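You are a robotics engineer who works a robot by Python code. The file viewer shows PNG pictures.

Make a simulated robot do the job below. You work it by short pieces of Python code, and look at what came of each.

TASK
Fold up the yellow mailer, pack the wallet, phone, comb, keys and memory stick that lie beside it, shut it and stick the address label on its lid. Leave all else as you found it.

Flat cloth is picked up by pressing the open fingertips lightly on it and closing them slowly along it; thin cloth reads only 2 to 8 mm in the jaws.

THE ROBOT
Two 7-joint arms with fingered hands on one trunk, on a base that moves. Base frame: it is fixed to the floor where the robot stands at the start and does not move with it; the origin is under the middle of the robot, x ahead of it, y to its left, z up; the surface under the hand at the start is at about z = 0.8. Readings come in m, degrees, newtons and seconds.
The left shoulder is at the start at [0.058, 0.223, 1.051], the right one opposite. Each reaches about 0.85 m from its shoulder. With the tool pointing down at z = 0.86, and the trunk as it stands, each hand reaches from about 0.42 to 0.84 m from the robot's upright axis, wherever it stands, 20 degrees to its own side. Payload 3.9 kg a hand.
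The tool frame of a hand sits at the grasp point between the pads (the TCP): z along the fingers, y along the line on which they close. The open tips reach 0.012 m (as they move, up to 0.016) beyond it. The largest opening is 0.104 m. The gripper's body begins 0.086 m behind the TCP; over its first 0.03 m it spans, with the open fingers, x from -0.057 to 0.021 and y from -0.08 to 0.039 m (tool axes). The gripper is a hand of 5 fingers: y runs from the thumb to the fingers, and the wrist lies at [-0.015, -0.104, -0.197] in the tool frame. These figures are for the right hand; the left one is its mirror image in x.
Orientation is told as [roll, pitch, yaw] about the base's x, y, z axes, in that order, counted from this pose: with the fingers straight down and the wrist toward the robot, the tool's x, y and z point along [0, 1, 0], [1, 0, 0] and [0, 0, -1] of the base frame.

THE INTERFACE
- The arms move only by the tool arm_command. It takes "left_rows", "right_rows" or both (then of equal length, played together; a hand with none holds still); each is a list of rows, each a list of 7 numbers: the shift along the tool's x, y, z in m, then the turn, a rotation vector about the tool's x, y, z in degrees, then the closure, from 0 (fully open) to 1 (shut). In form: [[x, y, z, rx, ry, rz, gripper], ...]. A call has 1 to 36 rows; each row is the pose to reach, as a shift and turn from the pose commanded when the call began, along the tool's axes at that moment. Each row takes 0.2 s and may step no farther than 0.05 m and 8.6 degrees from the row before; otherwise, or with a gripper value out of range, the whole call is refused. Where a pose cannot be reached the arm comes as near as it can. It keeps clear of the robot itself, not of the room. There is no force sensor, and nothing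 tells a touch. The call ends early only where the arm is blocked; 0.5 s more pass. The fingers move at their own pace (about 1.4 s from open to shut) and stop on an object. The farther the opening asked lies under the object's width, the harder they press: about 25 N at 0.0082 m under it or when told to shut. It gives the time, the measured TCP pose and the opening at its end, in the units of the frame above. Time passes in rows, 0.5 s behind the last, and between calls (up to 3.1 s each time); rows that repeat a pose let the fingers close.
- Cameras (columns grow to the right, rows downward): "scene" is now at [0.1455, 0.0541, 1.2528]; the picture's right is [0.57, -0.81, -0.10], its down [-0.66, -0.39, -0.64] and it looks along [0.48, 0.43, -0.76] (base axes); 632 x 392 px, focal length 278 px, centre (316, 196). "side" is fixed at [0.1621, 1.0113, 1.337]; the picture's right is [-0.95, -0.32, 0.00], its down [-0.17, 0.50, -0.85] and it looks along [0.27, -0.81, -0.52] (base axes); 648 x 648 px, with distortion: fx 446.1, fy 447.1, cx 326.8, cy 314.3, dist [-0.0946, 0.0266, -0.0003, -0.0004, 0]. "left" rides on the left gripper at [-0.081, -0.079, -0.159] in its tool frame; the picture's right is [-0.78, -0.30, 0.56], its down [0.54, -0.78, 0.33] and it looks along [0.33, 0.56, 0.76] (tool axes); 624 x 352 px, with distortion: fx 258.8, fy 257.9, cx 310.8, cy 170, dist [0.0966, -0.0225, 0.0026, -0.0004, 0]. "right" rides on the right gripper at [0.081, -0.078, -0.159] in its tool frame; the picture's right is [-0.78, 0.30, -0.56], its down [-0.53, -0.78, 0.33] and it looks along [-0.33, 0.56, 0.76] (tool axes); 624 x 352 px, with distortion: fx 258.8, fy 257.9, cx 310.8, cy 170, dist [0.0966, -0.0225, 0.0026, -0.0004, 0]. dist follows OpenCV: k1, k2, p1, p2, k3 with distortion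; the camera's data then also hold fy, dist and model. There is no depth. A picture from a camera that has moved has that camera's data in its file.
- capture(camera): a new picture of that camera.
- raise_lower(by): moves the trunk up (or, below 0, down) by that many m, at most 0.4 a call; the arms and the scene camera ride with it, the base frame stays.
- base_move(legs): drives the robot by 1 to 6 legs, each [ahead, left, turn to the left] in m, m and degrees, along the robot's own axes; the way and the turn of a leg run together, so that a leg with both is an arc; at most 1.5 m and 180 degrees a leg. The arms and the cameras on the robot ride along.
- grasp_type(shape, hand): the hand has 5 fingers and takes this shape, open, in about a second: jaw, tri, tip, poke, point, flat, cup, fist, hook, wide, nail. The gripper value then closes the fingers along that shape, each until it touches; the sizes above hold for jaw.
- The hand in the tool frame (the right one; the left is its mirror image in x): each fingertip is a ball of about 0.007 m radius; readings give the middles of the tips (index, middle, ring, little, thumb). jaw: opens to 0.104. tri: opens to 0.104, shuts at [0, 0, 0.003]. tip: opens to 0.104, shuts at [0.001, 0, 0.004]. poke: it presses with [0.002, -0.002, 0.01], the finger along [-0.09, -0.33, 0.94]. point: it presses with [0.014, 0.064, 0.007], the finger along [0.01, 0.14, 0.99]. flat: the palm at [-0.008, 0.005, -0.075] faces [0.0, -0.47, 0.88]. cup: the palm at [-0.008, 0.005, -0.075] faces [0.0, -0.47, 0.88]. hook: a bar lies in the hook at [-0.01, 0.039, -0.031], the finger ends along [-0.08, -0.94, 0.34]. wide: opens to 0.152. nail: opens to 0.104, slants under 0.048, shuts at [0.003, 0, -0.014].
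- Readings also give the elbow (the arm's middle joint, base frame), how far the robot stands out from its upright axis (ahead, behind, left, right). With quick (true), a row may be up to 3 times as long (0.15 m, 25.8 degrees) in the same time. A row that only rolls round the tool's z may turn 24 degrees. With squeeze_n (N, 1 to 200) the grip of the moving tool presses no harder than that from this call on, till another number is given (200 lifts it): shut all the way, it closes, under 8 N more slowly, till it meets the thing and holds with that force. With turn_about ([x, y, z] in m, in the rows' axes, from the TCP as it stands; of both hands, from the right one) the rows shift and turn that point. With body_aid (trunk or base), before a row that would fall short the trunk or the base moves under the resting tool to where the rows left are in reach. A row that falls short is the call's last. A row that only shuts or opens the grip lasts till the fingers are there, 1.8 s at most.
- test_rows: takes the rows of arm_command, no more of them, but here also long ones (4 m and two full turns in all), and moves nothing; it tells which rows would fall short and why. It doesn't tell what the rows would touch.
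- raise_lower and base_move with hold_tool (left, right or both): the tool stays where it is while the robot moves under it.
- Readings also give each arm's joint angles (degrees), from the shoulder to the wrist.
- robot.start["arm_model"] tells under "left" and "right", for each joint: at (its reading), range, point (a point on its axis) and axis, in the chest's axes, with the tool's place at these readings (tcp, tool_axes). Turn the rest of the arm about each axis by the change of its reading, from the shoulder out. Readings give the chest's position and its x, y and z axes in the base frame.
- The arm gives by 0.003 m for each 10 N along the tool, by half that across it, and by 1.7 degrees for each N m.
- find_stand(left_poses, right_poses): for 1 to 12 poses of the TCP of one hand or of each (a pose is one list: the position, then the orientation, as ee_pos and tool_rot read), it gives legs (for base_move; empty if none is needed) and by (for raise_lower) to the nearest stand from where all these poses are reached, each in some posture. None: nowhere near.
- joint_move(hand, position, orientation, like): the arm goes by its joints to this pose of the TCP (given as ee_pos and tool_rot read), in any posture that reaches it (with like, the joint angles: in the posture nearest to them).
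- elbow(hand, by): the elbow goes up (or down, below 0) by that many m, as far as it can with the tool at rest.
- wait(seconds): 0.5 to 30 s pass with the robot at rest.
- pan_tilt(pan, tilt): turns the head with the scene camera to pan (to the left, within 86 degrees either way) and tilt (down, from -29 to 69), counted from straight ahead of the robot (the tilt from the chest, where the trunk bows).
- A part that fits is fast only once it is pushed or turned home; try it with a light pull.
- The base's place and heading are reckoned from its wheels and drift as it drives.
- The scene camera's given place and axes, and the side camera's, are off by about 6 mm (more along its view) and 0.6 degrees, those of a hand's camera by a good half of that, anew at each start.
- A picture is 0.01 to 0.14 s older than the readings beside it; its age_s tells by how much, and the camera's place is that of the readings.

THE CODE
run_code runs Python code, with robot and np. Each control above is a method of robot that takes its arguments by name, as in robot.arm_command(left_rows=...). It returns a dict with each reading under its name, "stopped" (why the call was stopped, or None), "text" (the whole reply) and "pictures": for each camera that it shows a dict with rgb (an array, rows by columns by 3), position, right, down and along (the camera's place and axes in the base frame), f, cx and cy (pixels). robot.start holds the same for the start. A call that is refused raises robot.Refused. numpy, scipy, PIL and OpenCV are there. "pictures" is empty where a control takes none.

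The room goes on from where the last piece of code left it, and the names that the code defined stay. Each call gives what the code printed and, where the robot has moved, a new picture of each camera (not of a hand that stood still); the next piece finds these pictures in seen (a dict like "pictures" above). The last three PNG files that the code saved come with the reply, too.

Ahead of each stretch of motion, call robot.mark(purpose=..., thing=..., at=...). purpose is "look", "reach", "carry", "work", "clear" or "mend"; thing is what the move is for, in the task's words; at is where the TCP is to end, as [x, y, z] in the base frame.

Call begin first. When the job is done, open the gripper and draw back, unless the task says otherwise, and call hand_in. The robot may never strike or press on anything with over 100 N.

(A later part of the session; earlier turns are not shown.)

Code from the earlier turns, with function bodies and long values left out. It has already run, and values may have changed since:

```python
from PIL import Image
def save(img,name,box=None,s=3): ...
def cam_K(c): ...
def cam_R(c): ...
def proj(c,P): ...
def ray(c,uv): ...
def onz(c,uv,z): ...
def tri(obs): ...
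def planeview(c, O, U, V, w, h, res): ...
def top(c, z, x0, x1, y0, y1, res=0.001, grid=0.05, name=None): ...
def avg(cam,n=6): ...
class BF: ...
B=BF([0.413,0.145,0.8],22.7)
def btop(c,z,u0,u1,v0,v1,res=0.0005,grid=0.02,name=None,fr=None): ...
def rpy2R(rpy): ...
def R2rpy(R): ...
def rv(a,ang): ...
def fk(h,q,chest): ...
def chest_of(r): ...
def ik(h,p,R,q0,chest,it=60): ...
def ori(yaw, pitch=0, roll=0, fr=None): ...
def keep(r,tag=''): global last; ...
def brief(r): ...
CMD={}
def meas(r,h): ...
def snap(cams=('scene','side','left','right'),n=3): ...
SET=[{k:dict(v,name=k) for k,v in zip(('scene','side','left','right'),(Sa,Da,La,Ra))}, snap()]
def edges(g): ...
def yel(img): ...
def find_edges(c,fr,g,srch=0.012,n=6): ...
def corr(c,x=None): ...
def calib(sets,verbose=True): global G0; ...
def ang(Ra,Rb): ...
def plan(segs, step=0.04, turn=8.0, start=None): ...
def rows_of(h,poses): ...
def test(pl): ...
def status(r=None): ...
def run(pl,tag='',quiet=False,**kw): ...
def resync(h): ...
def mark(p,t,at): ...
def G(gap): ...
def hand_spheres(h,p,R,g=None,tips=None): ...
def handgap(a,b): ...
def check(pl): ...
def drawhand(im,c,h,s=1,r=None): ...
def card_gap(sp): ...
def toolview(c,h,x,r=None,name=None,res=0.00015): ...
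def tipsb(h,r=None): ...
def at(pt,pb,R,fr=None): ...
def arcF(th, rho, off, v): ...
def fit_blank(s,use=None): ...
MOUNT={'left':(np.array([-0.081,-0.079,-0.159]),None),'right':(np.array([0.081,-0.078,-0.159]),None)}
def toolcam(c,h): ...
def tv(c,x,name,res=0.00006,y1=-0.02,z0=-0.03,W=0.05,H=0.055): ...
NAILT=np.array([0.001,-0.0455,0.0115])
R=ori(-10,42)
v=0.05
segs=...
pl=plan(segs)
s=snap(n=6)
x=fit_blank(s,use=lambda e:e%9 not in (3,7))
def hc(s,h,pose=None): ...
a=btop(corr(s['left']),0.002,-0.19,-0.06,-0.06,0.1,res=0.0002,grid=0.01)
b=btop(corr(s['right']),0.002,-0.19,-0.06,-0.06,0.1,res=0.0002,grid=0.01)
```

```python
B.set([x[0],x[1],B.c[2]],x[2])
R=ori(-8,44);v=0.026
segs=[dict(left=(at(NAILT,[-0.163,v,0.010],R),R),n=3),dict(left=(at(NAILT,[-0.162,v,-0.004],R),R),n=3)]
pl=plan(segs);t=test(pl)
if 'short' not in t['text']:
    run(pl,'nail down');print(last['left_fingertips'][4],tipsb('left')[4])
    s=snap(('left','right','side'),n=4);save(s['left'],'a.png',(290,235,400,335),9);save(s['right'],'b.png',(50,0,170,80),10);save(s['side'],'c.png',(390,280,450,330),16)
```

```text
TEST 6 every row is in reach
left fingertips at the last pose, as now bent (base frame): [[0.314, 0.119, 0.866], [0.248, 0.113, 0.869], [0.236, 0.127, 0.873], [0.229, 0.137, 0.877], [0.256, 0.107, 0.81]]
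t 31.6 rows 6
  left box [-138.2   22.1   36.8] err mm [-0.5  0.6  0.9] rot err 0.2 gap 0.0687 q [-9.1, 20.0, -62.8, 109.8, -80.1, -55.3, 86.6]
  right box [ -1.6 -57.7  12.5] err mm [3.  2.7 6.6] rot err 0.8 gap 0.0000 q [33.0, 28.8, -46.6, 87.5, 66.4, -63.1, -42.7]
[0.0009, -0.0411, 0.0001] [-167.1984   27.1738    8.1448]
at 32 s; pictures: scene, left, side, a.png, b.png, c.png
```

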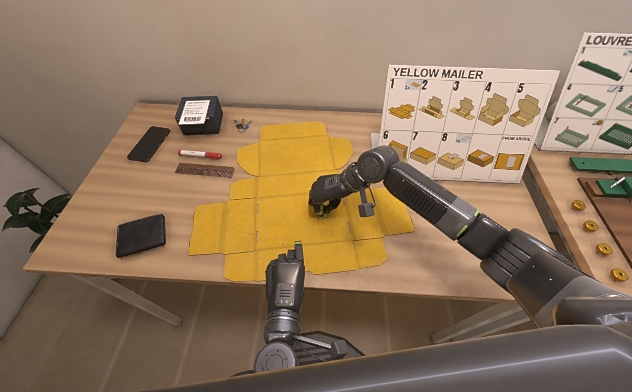

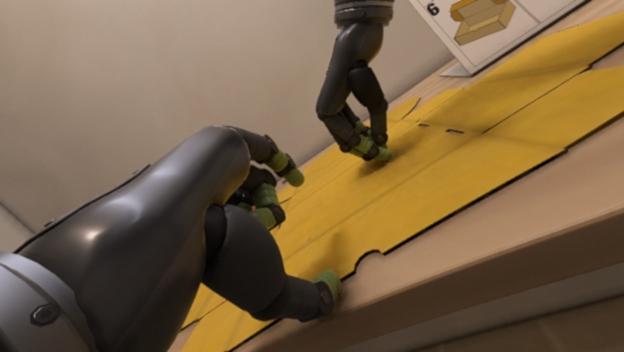

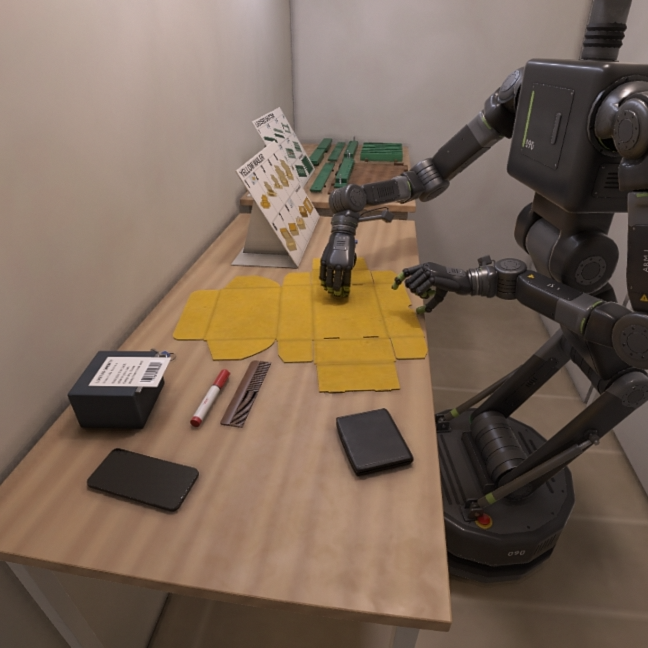

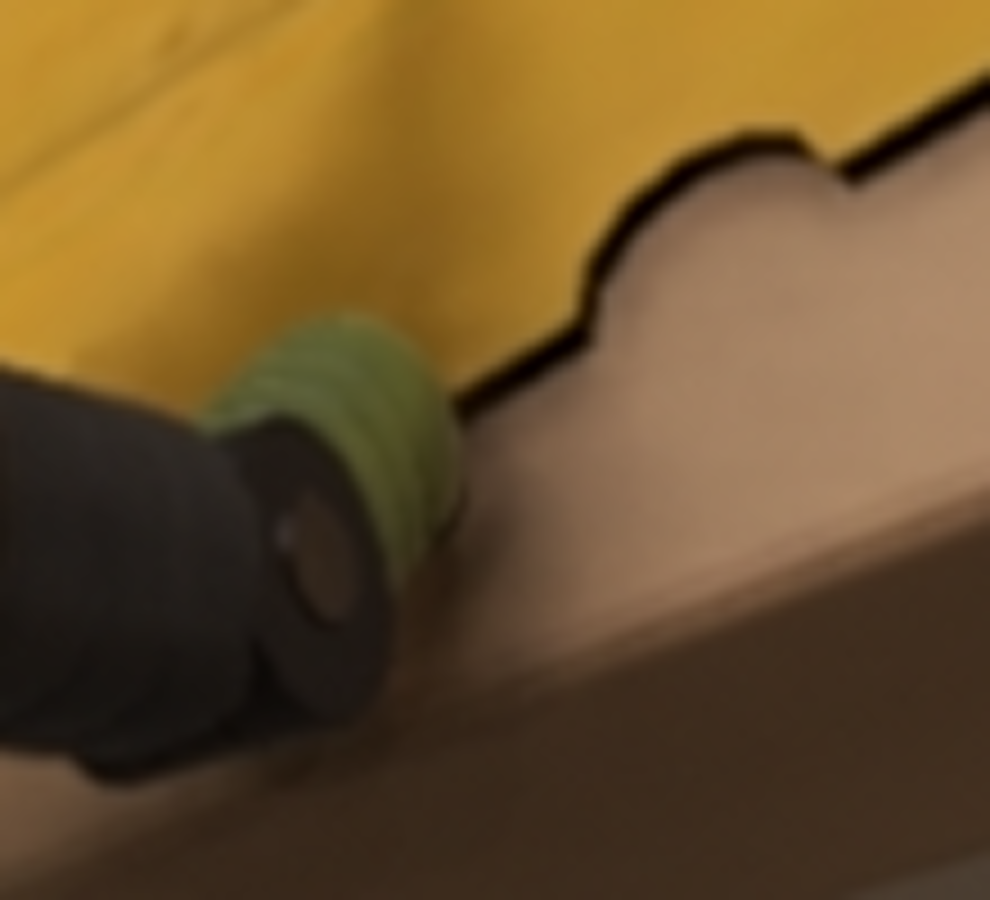

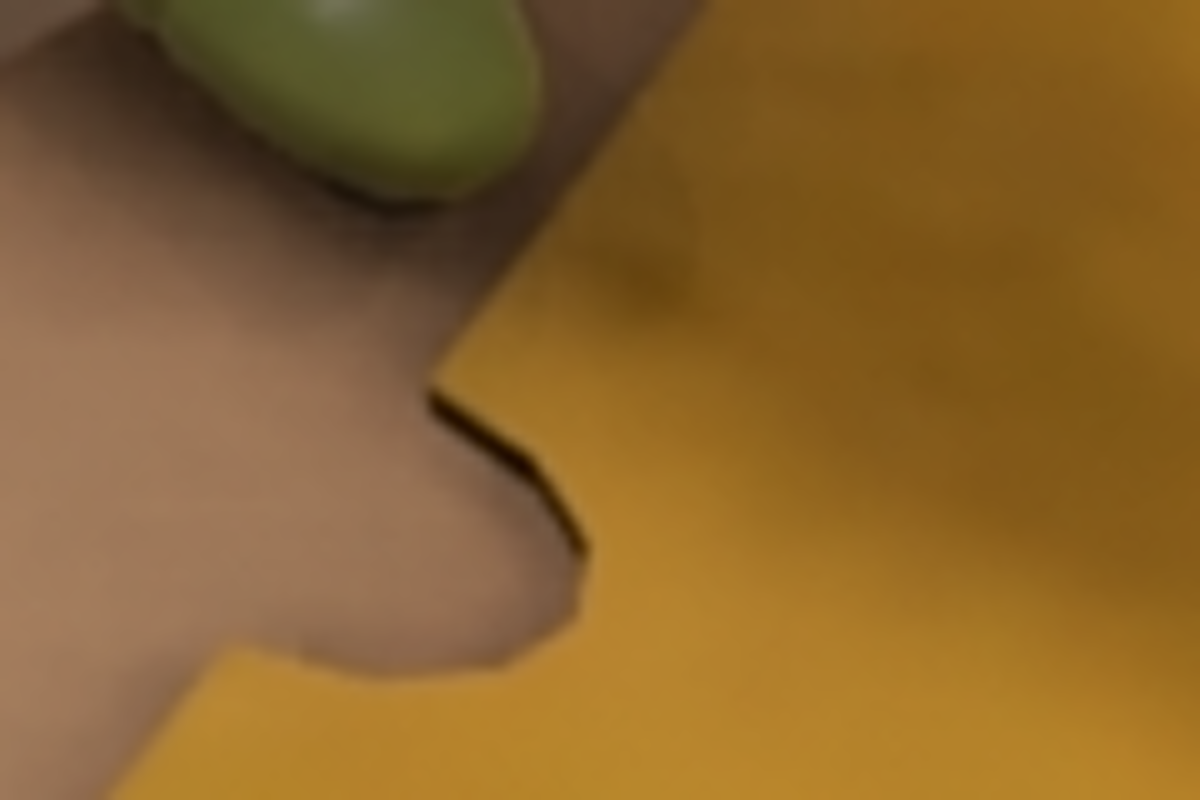

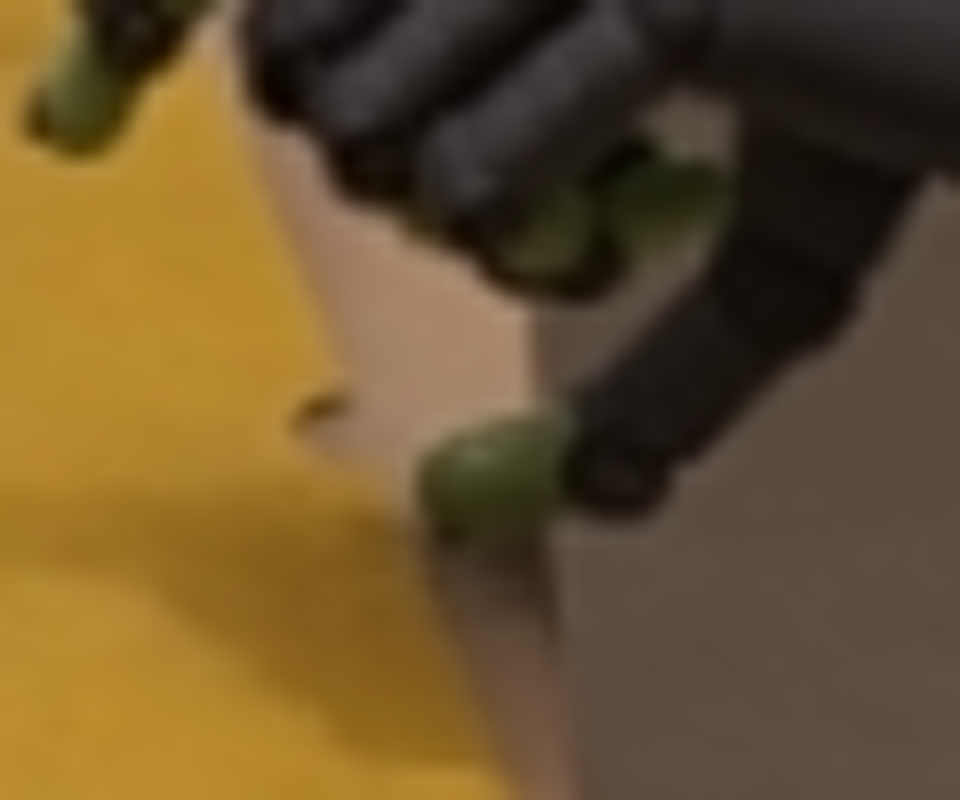

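```python
c0=s
pl=plan([dict(left=(at(NAILT,[-0.1615,v,-0.0075],R),R),n=2)]);run(pl,'nail down');print(last['left_fingertips'][4],tipsb('left')[4])
s=snap(('left','right','side'),n=4);save(s['left'],'a.png',(290,235,400,335),9);save(s['right'],'b.png',(50,0,170,80),10);save(s['side'],'c.png',(390,280,450,330),16)
```

```text
t 32.5 rows 2
  left box [-136.8   21.5   34.3] err mm [ 0.3 -0.1  1.9] rot err 0.3 gap 0.0672 q [-9.0, 19.8, -62.7, 109.3, -80.1, -55.1, 86.9]
  right box [ -1.6 -57.7  12.5] err mm [3.  2.7 6.6] rot err 0.9 gap 0.0000 q [33.0, 28.8, -46.6, 87.5, 66.4, -63.1, -42.8]
[0.0008, -0.0402, 0.0002] [-165.0899   26.335     6.1482]
at 32 s; pictures: scene, side, a.png, b.png, c.png
```

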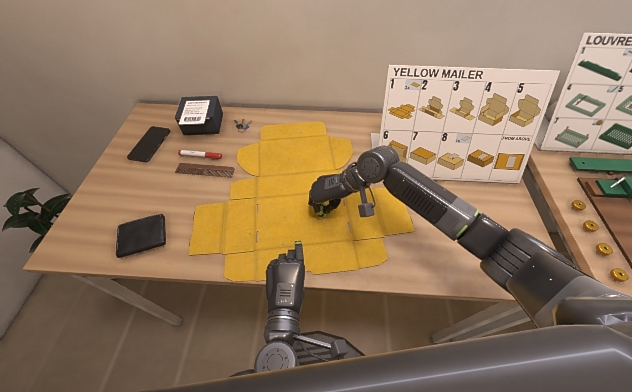

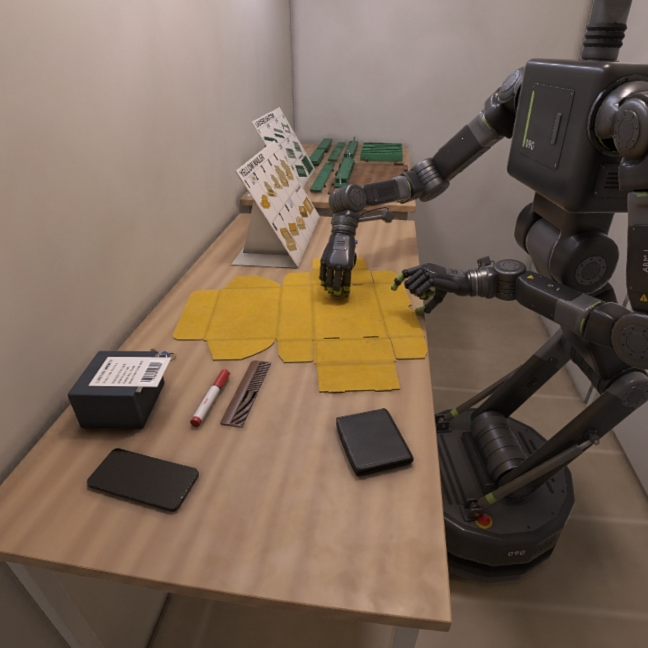

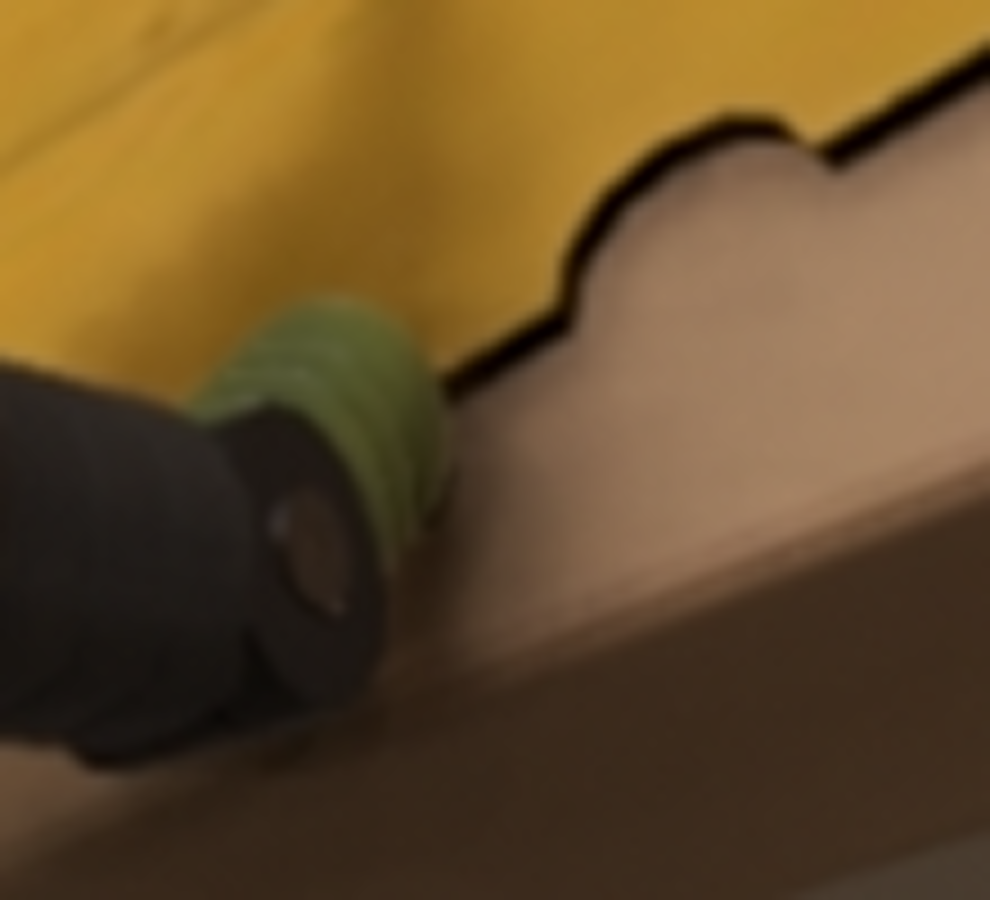

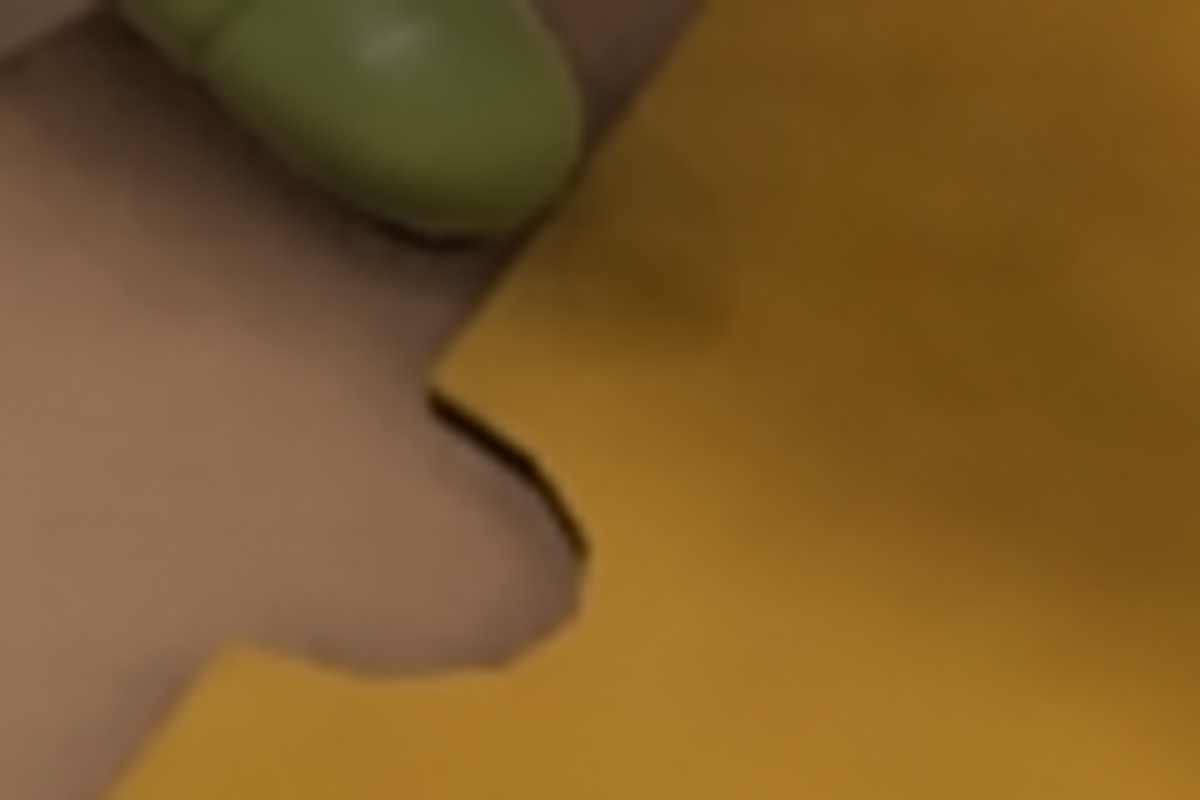

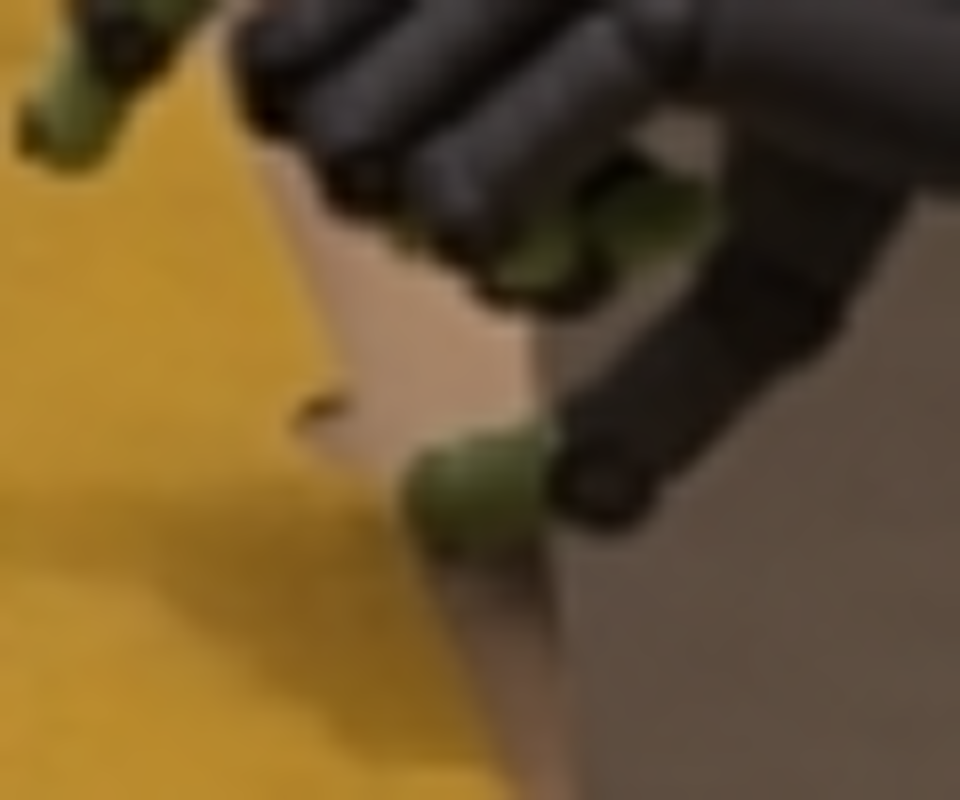

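```python
segs=[dict(left=(at(NAILT,[-0.154,v,-0.007],R),R),n=3)]
segs+=[dict(left=(at(NAILT,[u/1000,v,z/1000],R),R)) for u,z in ((-153,-4.5),(-152,-1.5),(-151,2),(-150,6))]
pl=plan(segs);run(pl,'scoop4');print(last['left_fingertips'][4],tipsb('left')[4])
s=snap(('left','right','side'),n=4);save(s['left'],'a.png',(290,235,400,335),9);save(s['right'],'b.png',(50,0,170,80),10);save(s['side'],'c.png',(390,280,450,330),16)
```

```text
t 34.3 rows 7
  left box [-126.1   22.5   46.2] err mm [-0.5  1.   0.3] rot err 0.3 gap 0.0674 q [-7.4, 19.8, -62.4, 110.9, -77.1, -55.3, 84.1]
  right box [  0.6 -57.5  12.9] err mm [5.2 2.8 7. ] rot err 0.9 gap 0.0000 q [33.0, 28.8, -46.6, 87.6, 66.4, -63.1, -42.7]
[0.0036, -0.041, -0.0002] [-154.8521   30.265    17.7737]
at 34 s; pictures: scene, left, side, a.png, b.png, c.png
```

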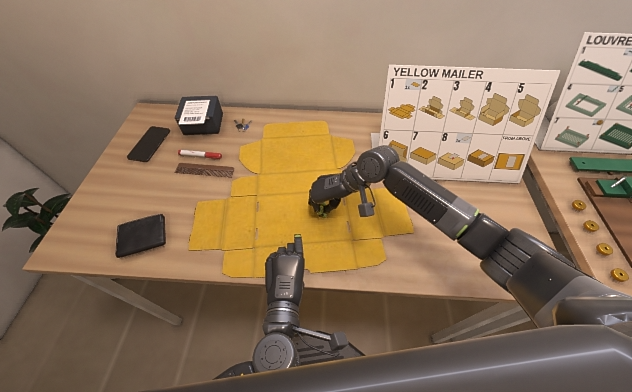

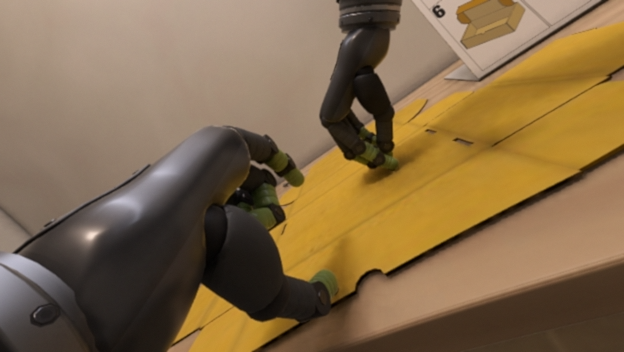

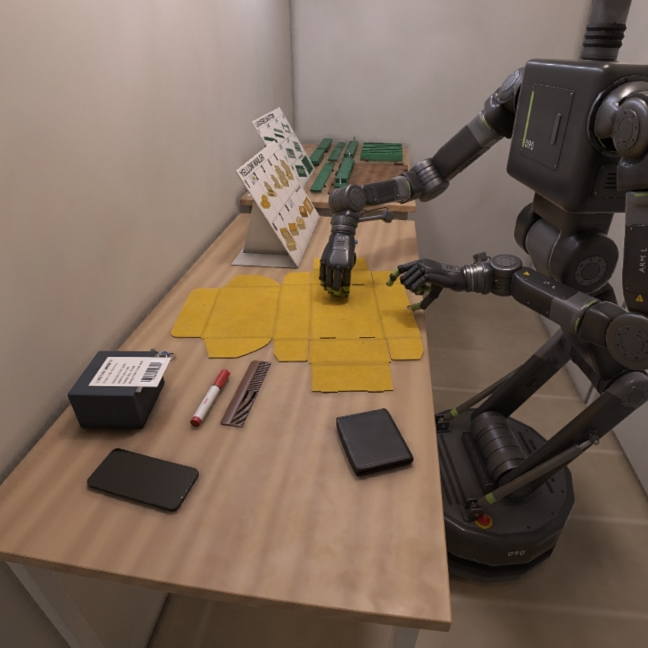

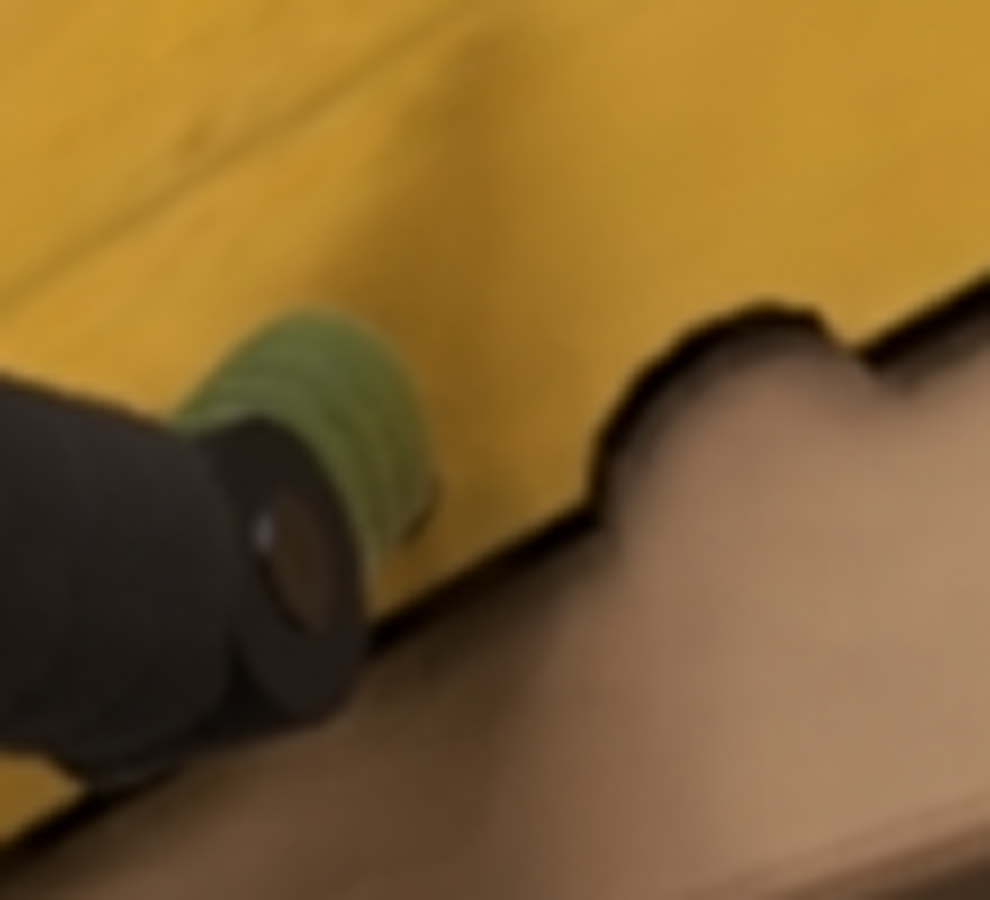

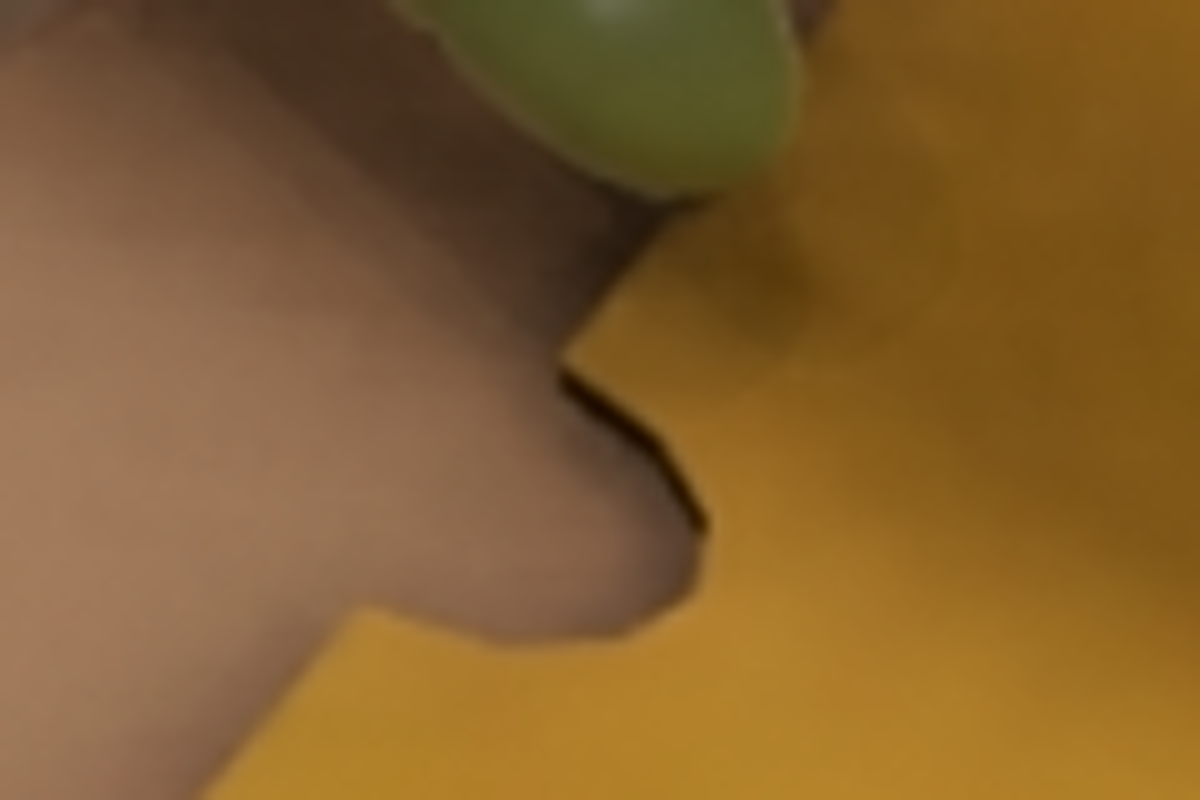

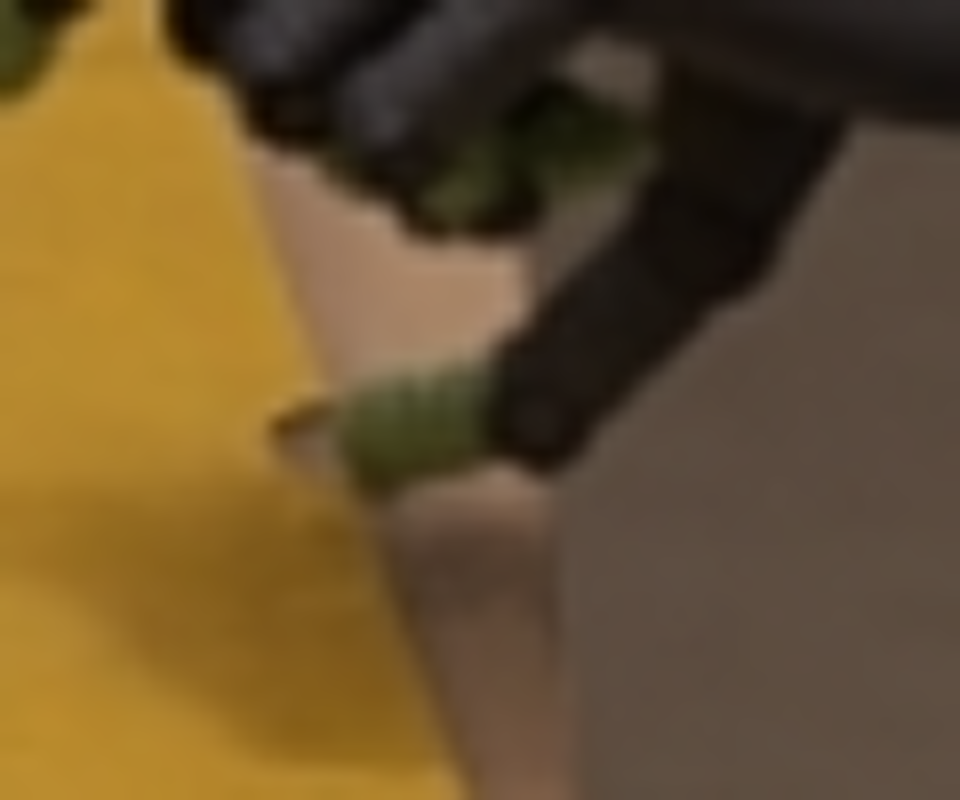

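```python
s=snap(n=3)
for i in range(2):
    x=fit_blank(s,use=lambda e:e%9 not in (3,7));B.set([x[0],x[1],B.c[2]],x[2])
a=btop(corr(s['left']),0.002,-0.19,-0.06,-0.06,0.1,res=0.0002,grid=0.01);b=btop(corr(s['right']),0.002,-0.19,-0.06,-0.06,0.1,res=0.0002,grid=0.01)
Image.fromarray(np.hstack([a,b])).save('c.png')
print(B.b(CMD['left'][0]+CMD['left'][1]@NAILT)*1000)
R=ori(-5,46);v=0.026
segs=[dict(left=(at(NAILT,[-0.164,v,0.005],R),R),n=2),dict(left=(at(NAILT,[-0.1635,v,-0.006],R),R),n=2),dict(left=(at(NAILT,[-0.153,v,-0.006],R),R),n=4)]
pl=plan(segs);t=test(pl)
if 'short' not in t['text']:
    run(pl,'scoop5');print(last['left_fingertips'][4],tipsb('left')[4])
    s=snap(('left','right','side'),n=4);save(s['left'],'a.png',(290,235,400,335),9);save(s['right'],'b.png',(70,0,190,80),10)
```

```text
shift [ 3.1708 -0.0195  0.    ] -1.3198174579328104 n 99 rms 1.0659470302056615
shift [1.0794 0.4569 0.    ] -0.3387606865918755 n 116 rms 1.0281736309674394
[-154.9364   21.112     6.    ]
TEST 8 every row is in reach
left fingertips at the last pose, as now bent (base frame): [[0.322, 0.13, 0.866], [0.256, 0.122, 0.867], [0.245, 0.135, 0.87], [0.237, 0.145, 0.874], [0.266, 0.118, 0.808]]
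t 36.4 rows 8
  left box [-134.6   23.5   38. ] err mm [-4.7  0.5  3.3] rot err 0.6 gap 0.0672 q [-8.0, 19.8, -62.4, 108.6, -80.9, -56.0, 88.2]
  right box [ -2.1 -58.1  12.9] err mm [5.  2.9 7. ] rot err 0.9 gap 0.0000 q [33.0, 28.7, -46.6, 87.4, 66.4, -63.0, -42.8]
[0.0033, -0.0434, -0.0001] [-164.6937   29.4976    7.1869]
at 36 s; pictures: scene, left, side, c.png, a.png, b.png
```

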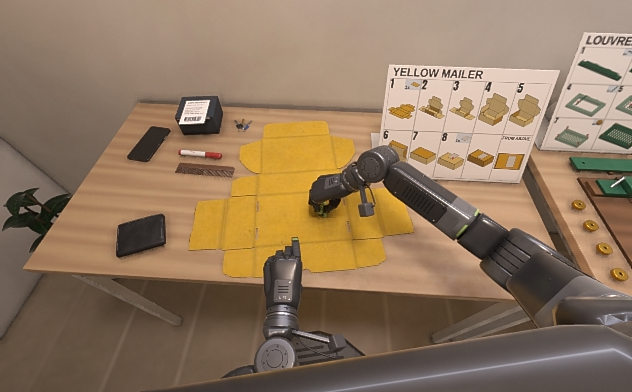

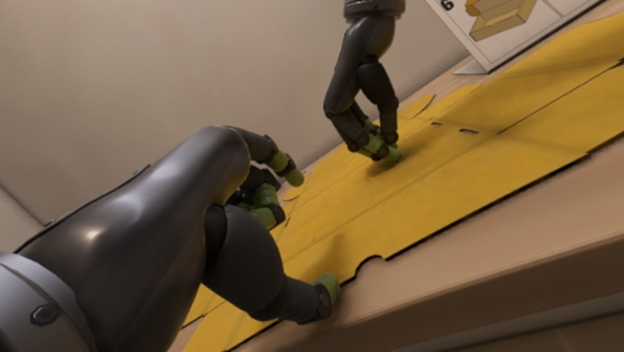

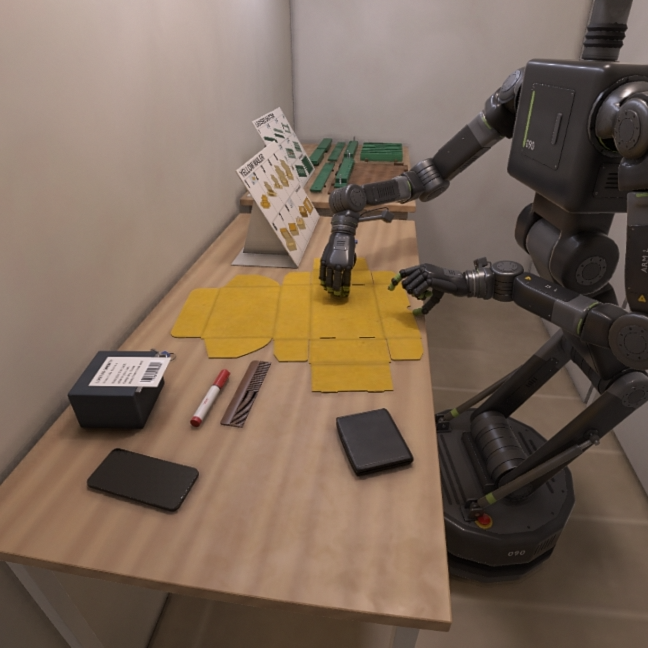

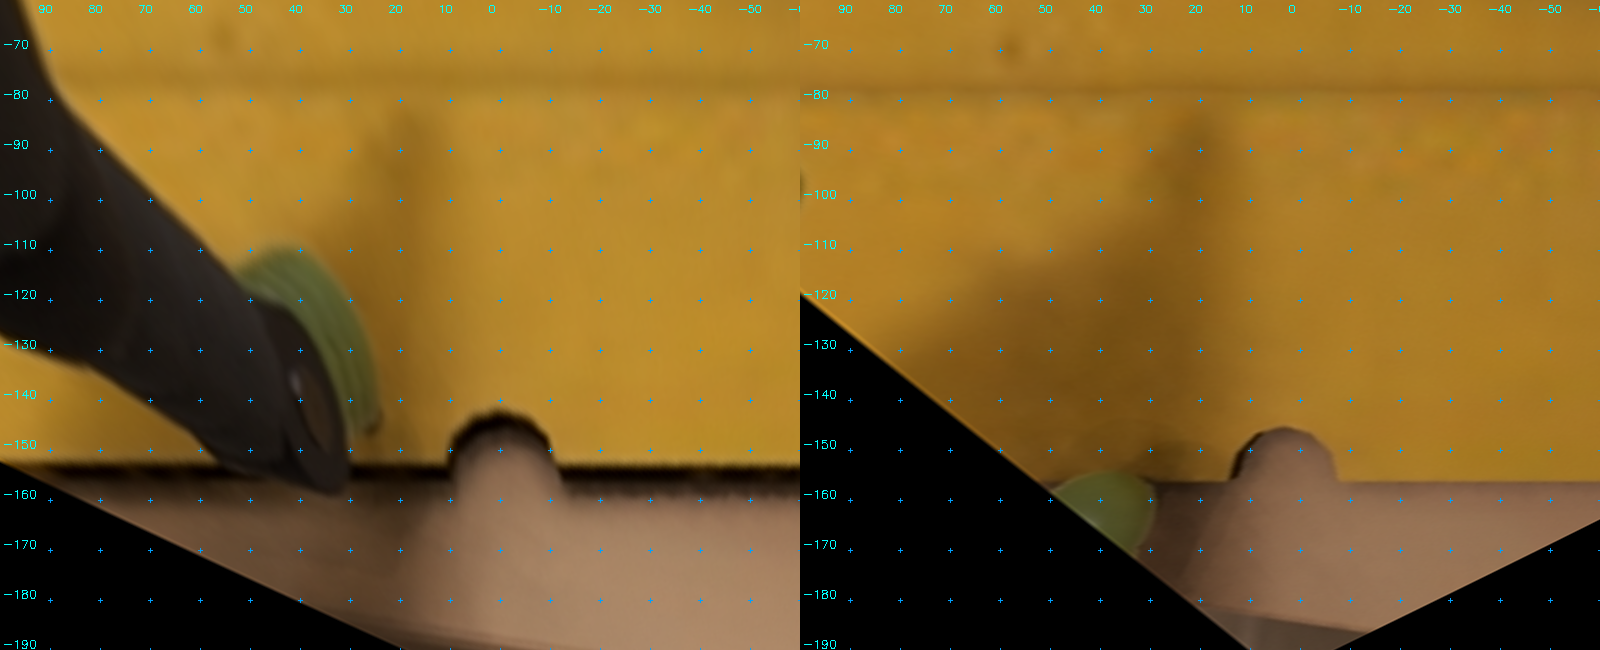

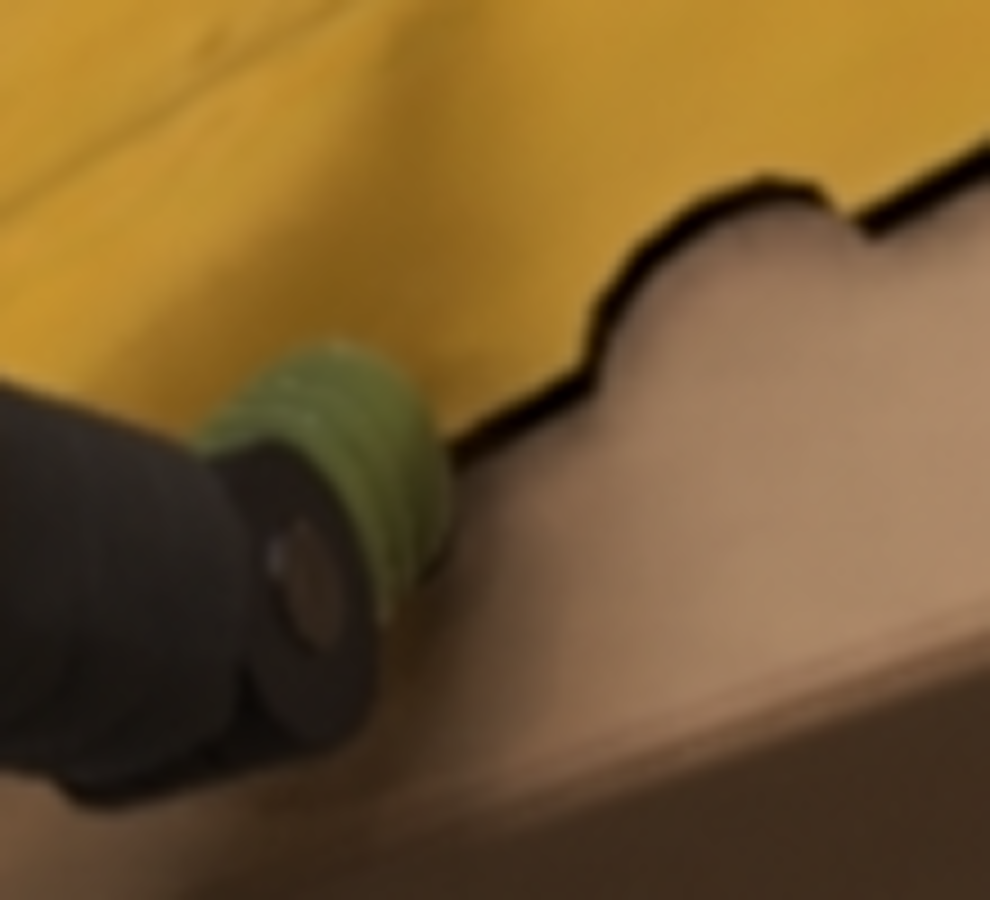

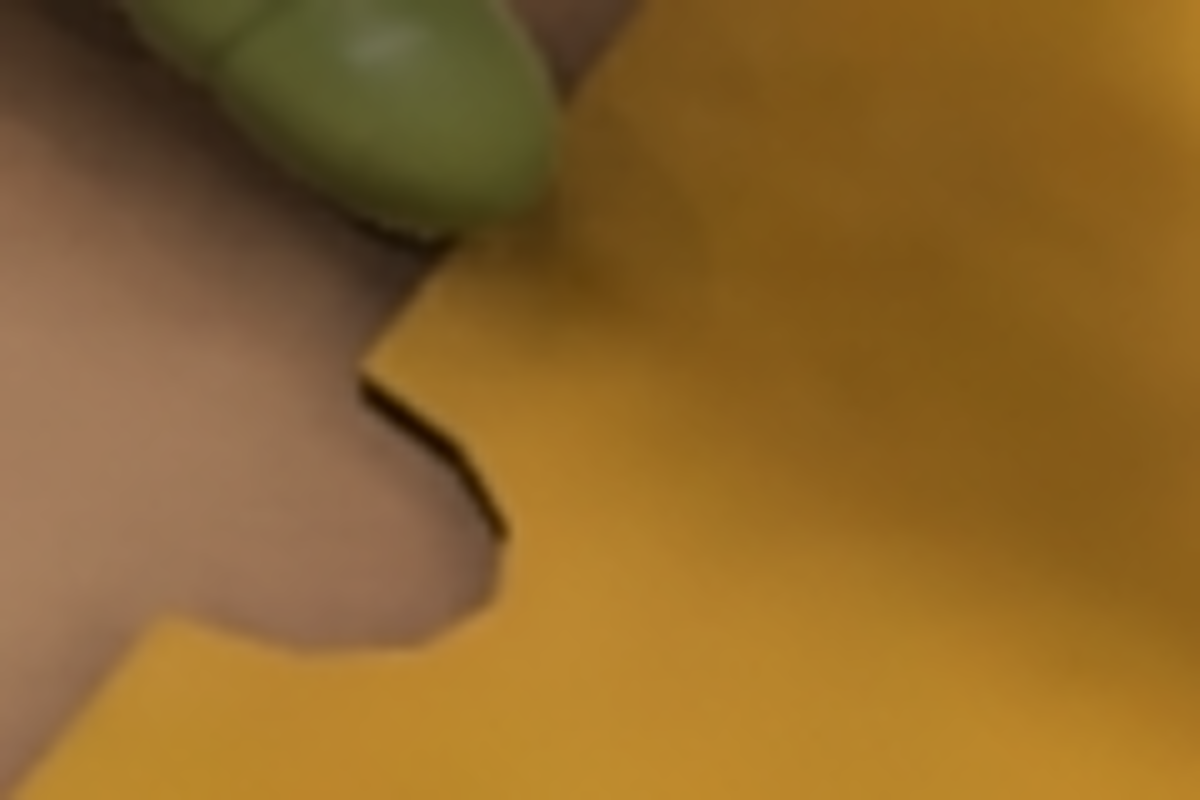

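```python
segs=[dict(left=(at(NAILT,[u/1000,v,z/1000],R),R)) for u,z in ((-154.5,-4.5),(-155,-3),(-155,-1),(-154.5,2),(-154,5))]
pl=plan(segs);run(pl,'scoop5 lift');print(last['left_fingertips'][4],tipsb('left')[4])
s=snap(('left','right','side'),n=4);save(s['left'],'a.png',(290,235,400,335),9);save(s['right'],'b.png',(70,0,190,80),10)
```

```text
t 37.9 rows 5
  left box [-130.2   24.1   46.9] err mm [0.6 1.1 1.2] rot err 0.1 gap 0.0672 q [-8.0, 19.9, -62.2, 109.9, -80.8, -56.1, 87.1]
  right box [ -1.9 -58.   12.9] err mm [5.2 3.  7. ] rot err 0.9 gap 0.0000 q [33.0, 28.8, -46.6, 87.6, 66.4, -63.1, -42.7]
[0.0039, -0.0356, -0.0016] [-155.6526   30.2781   22.4215]
at 38 s; pictures: scene, left, side, a.png, b.png
```

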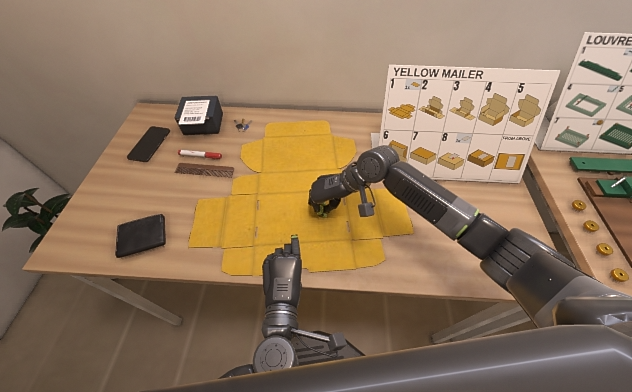

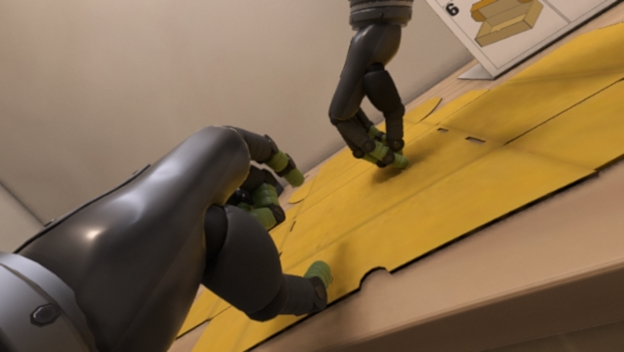

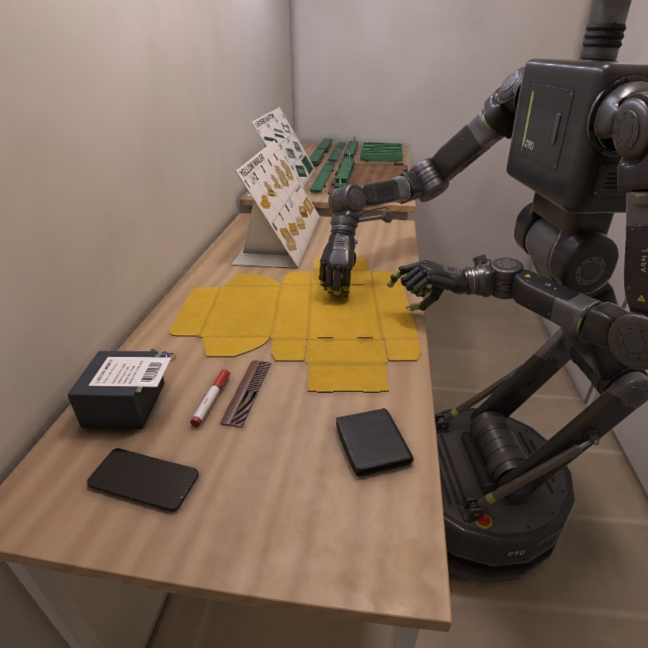

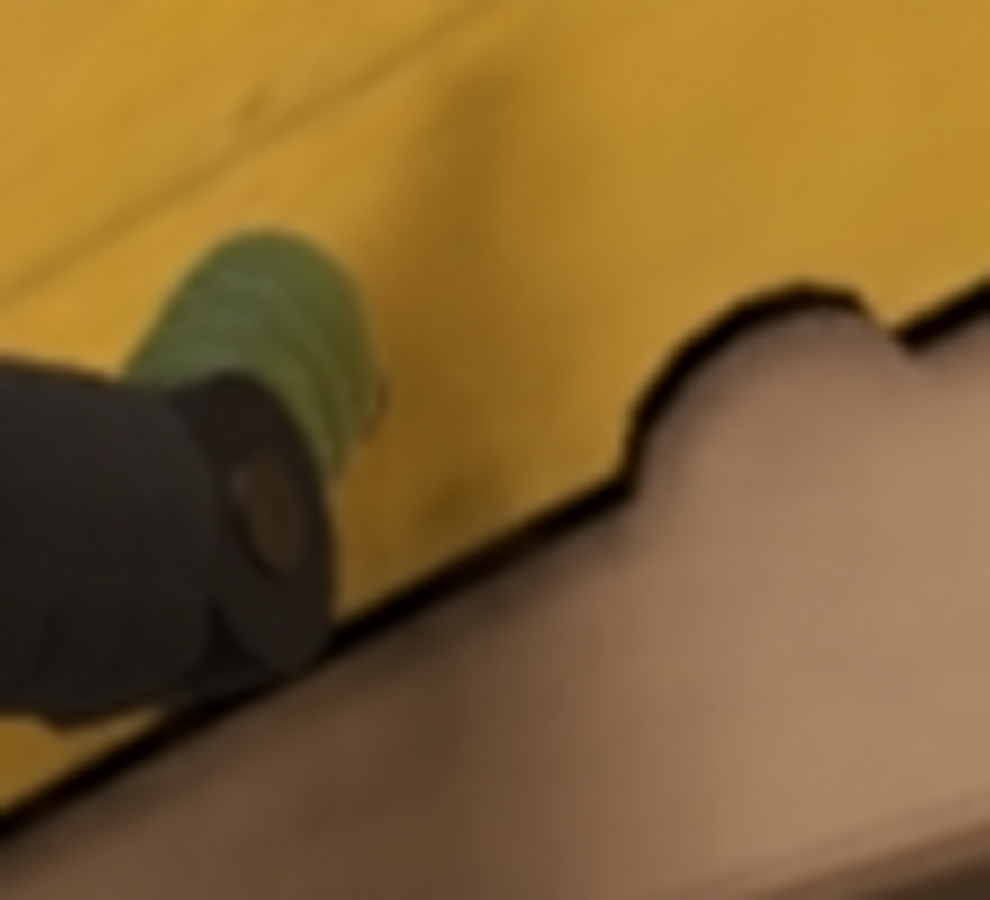

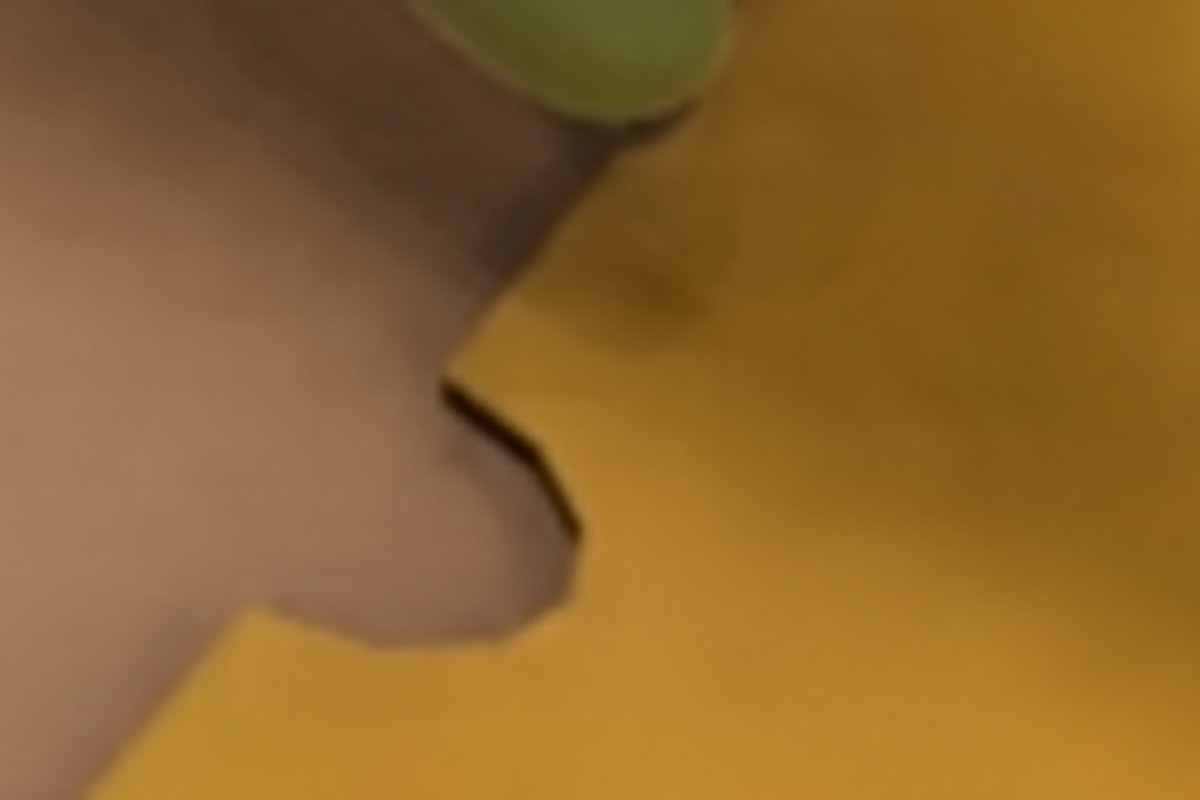

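```python
s=snap(n=3)
for i in range(3):
    x=fit_blank(s,use=lambda e:e%9 not in (3,7));B.set([x[0],x[1],B.c[2]],x[2])
print(B.c,B.yaw)
T=BF([0,0,0.80],10.7)
a=btop(corr(SET[2]['scene']),0,0.2,0.3,-0.45,0.8,res=0.0008,grid=0.02,fr=T);b=btop(corr(SET[1]['left']),0,0.2,0.3,-0.45,0.8,res=0.0008,grid=0.02,fr=T);c=btop(corr(s['left']),0,0.2,0.3,-0.45,0.8,res=0.0008,grid=0.02,fr=T);d=btop(corr(s['right']),0,0.2,0.3,-0.45,0.8,res=0.0008,grid=0.02,fr=T)
Image.fromarray(np.vstack([a,b,c,d])).save('a.png')
btop(corr(s['scene']),0,0.15,0.95,-0.55,0.8,res=0.001,grid=0.05,fr=T,name='b.png')
print(T.b(B.c))
```

```text
shift [ 2.5716 -0.1956  0.    ] -0.8718717676776393 n 122 rms 1.035242823024024
shift [0.4203 0.1871 0.    ] -0.1214369623422904 n 124 rms 1.2505445662308037
shift [0.0258 0.0127 0.    ] -0.005377674907311558 n 124 rms 1.3135480191858673
[0.428 0.144 0.801] 18.36046131249217
[0.4473 0.062  0.001 ]
at 38 s; pictures: a.png, b.png
```

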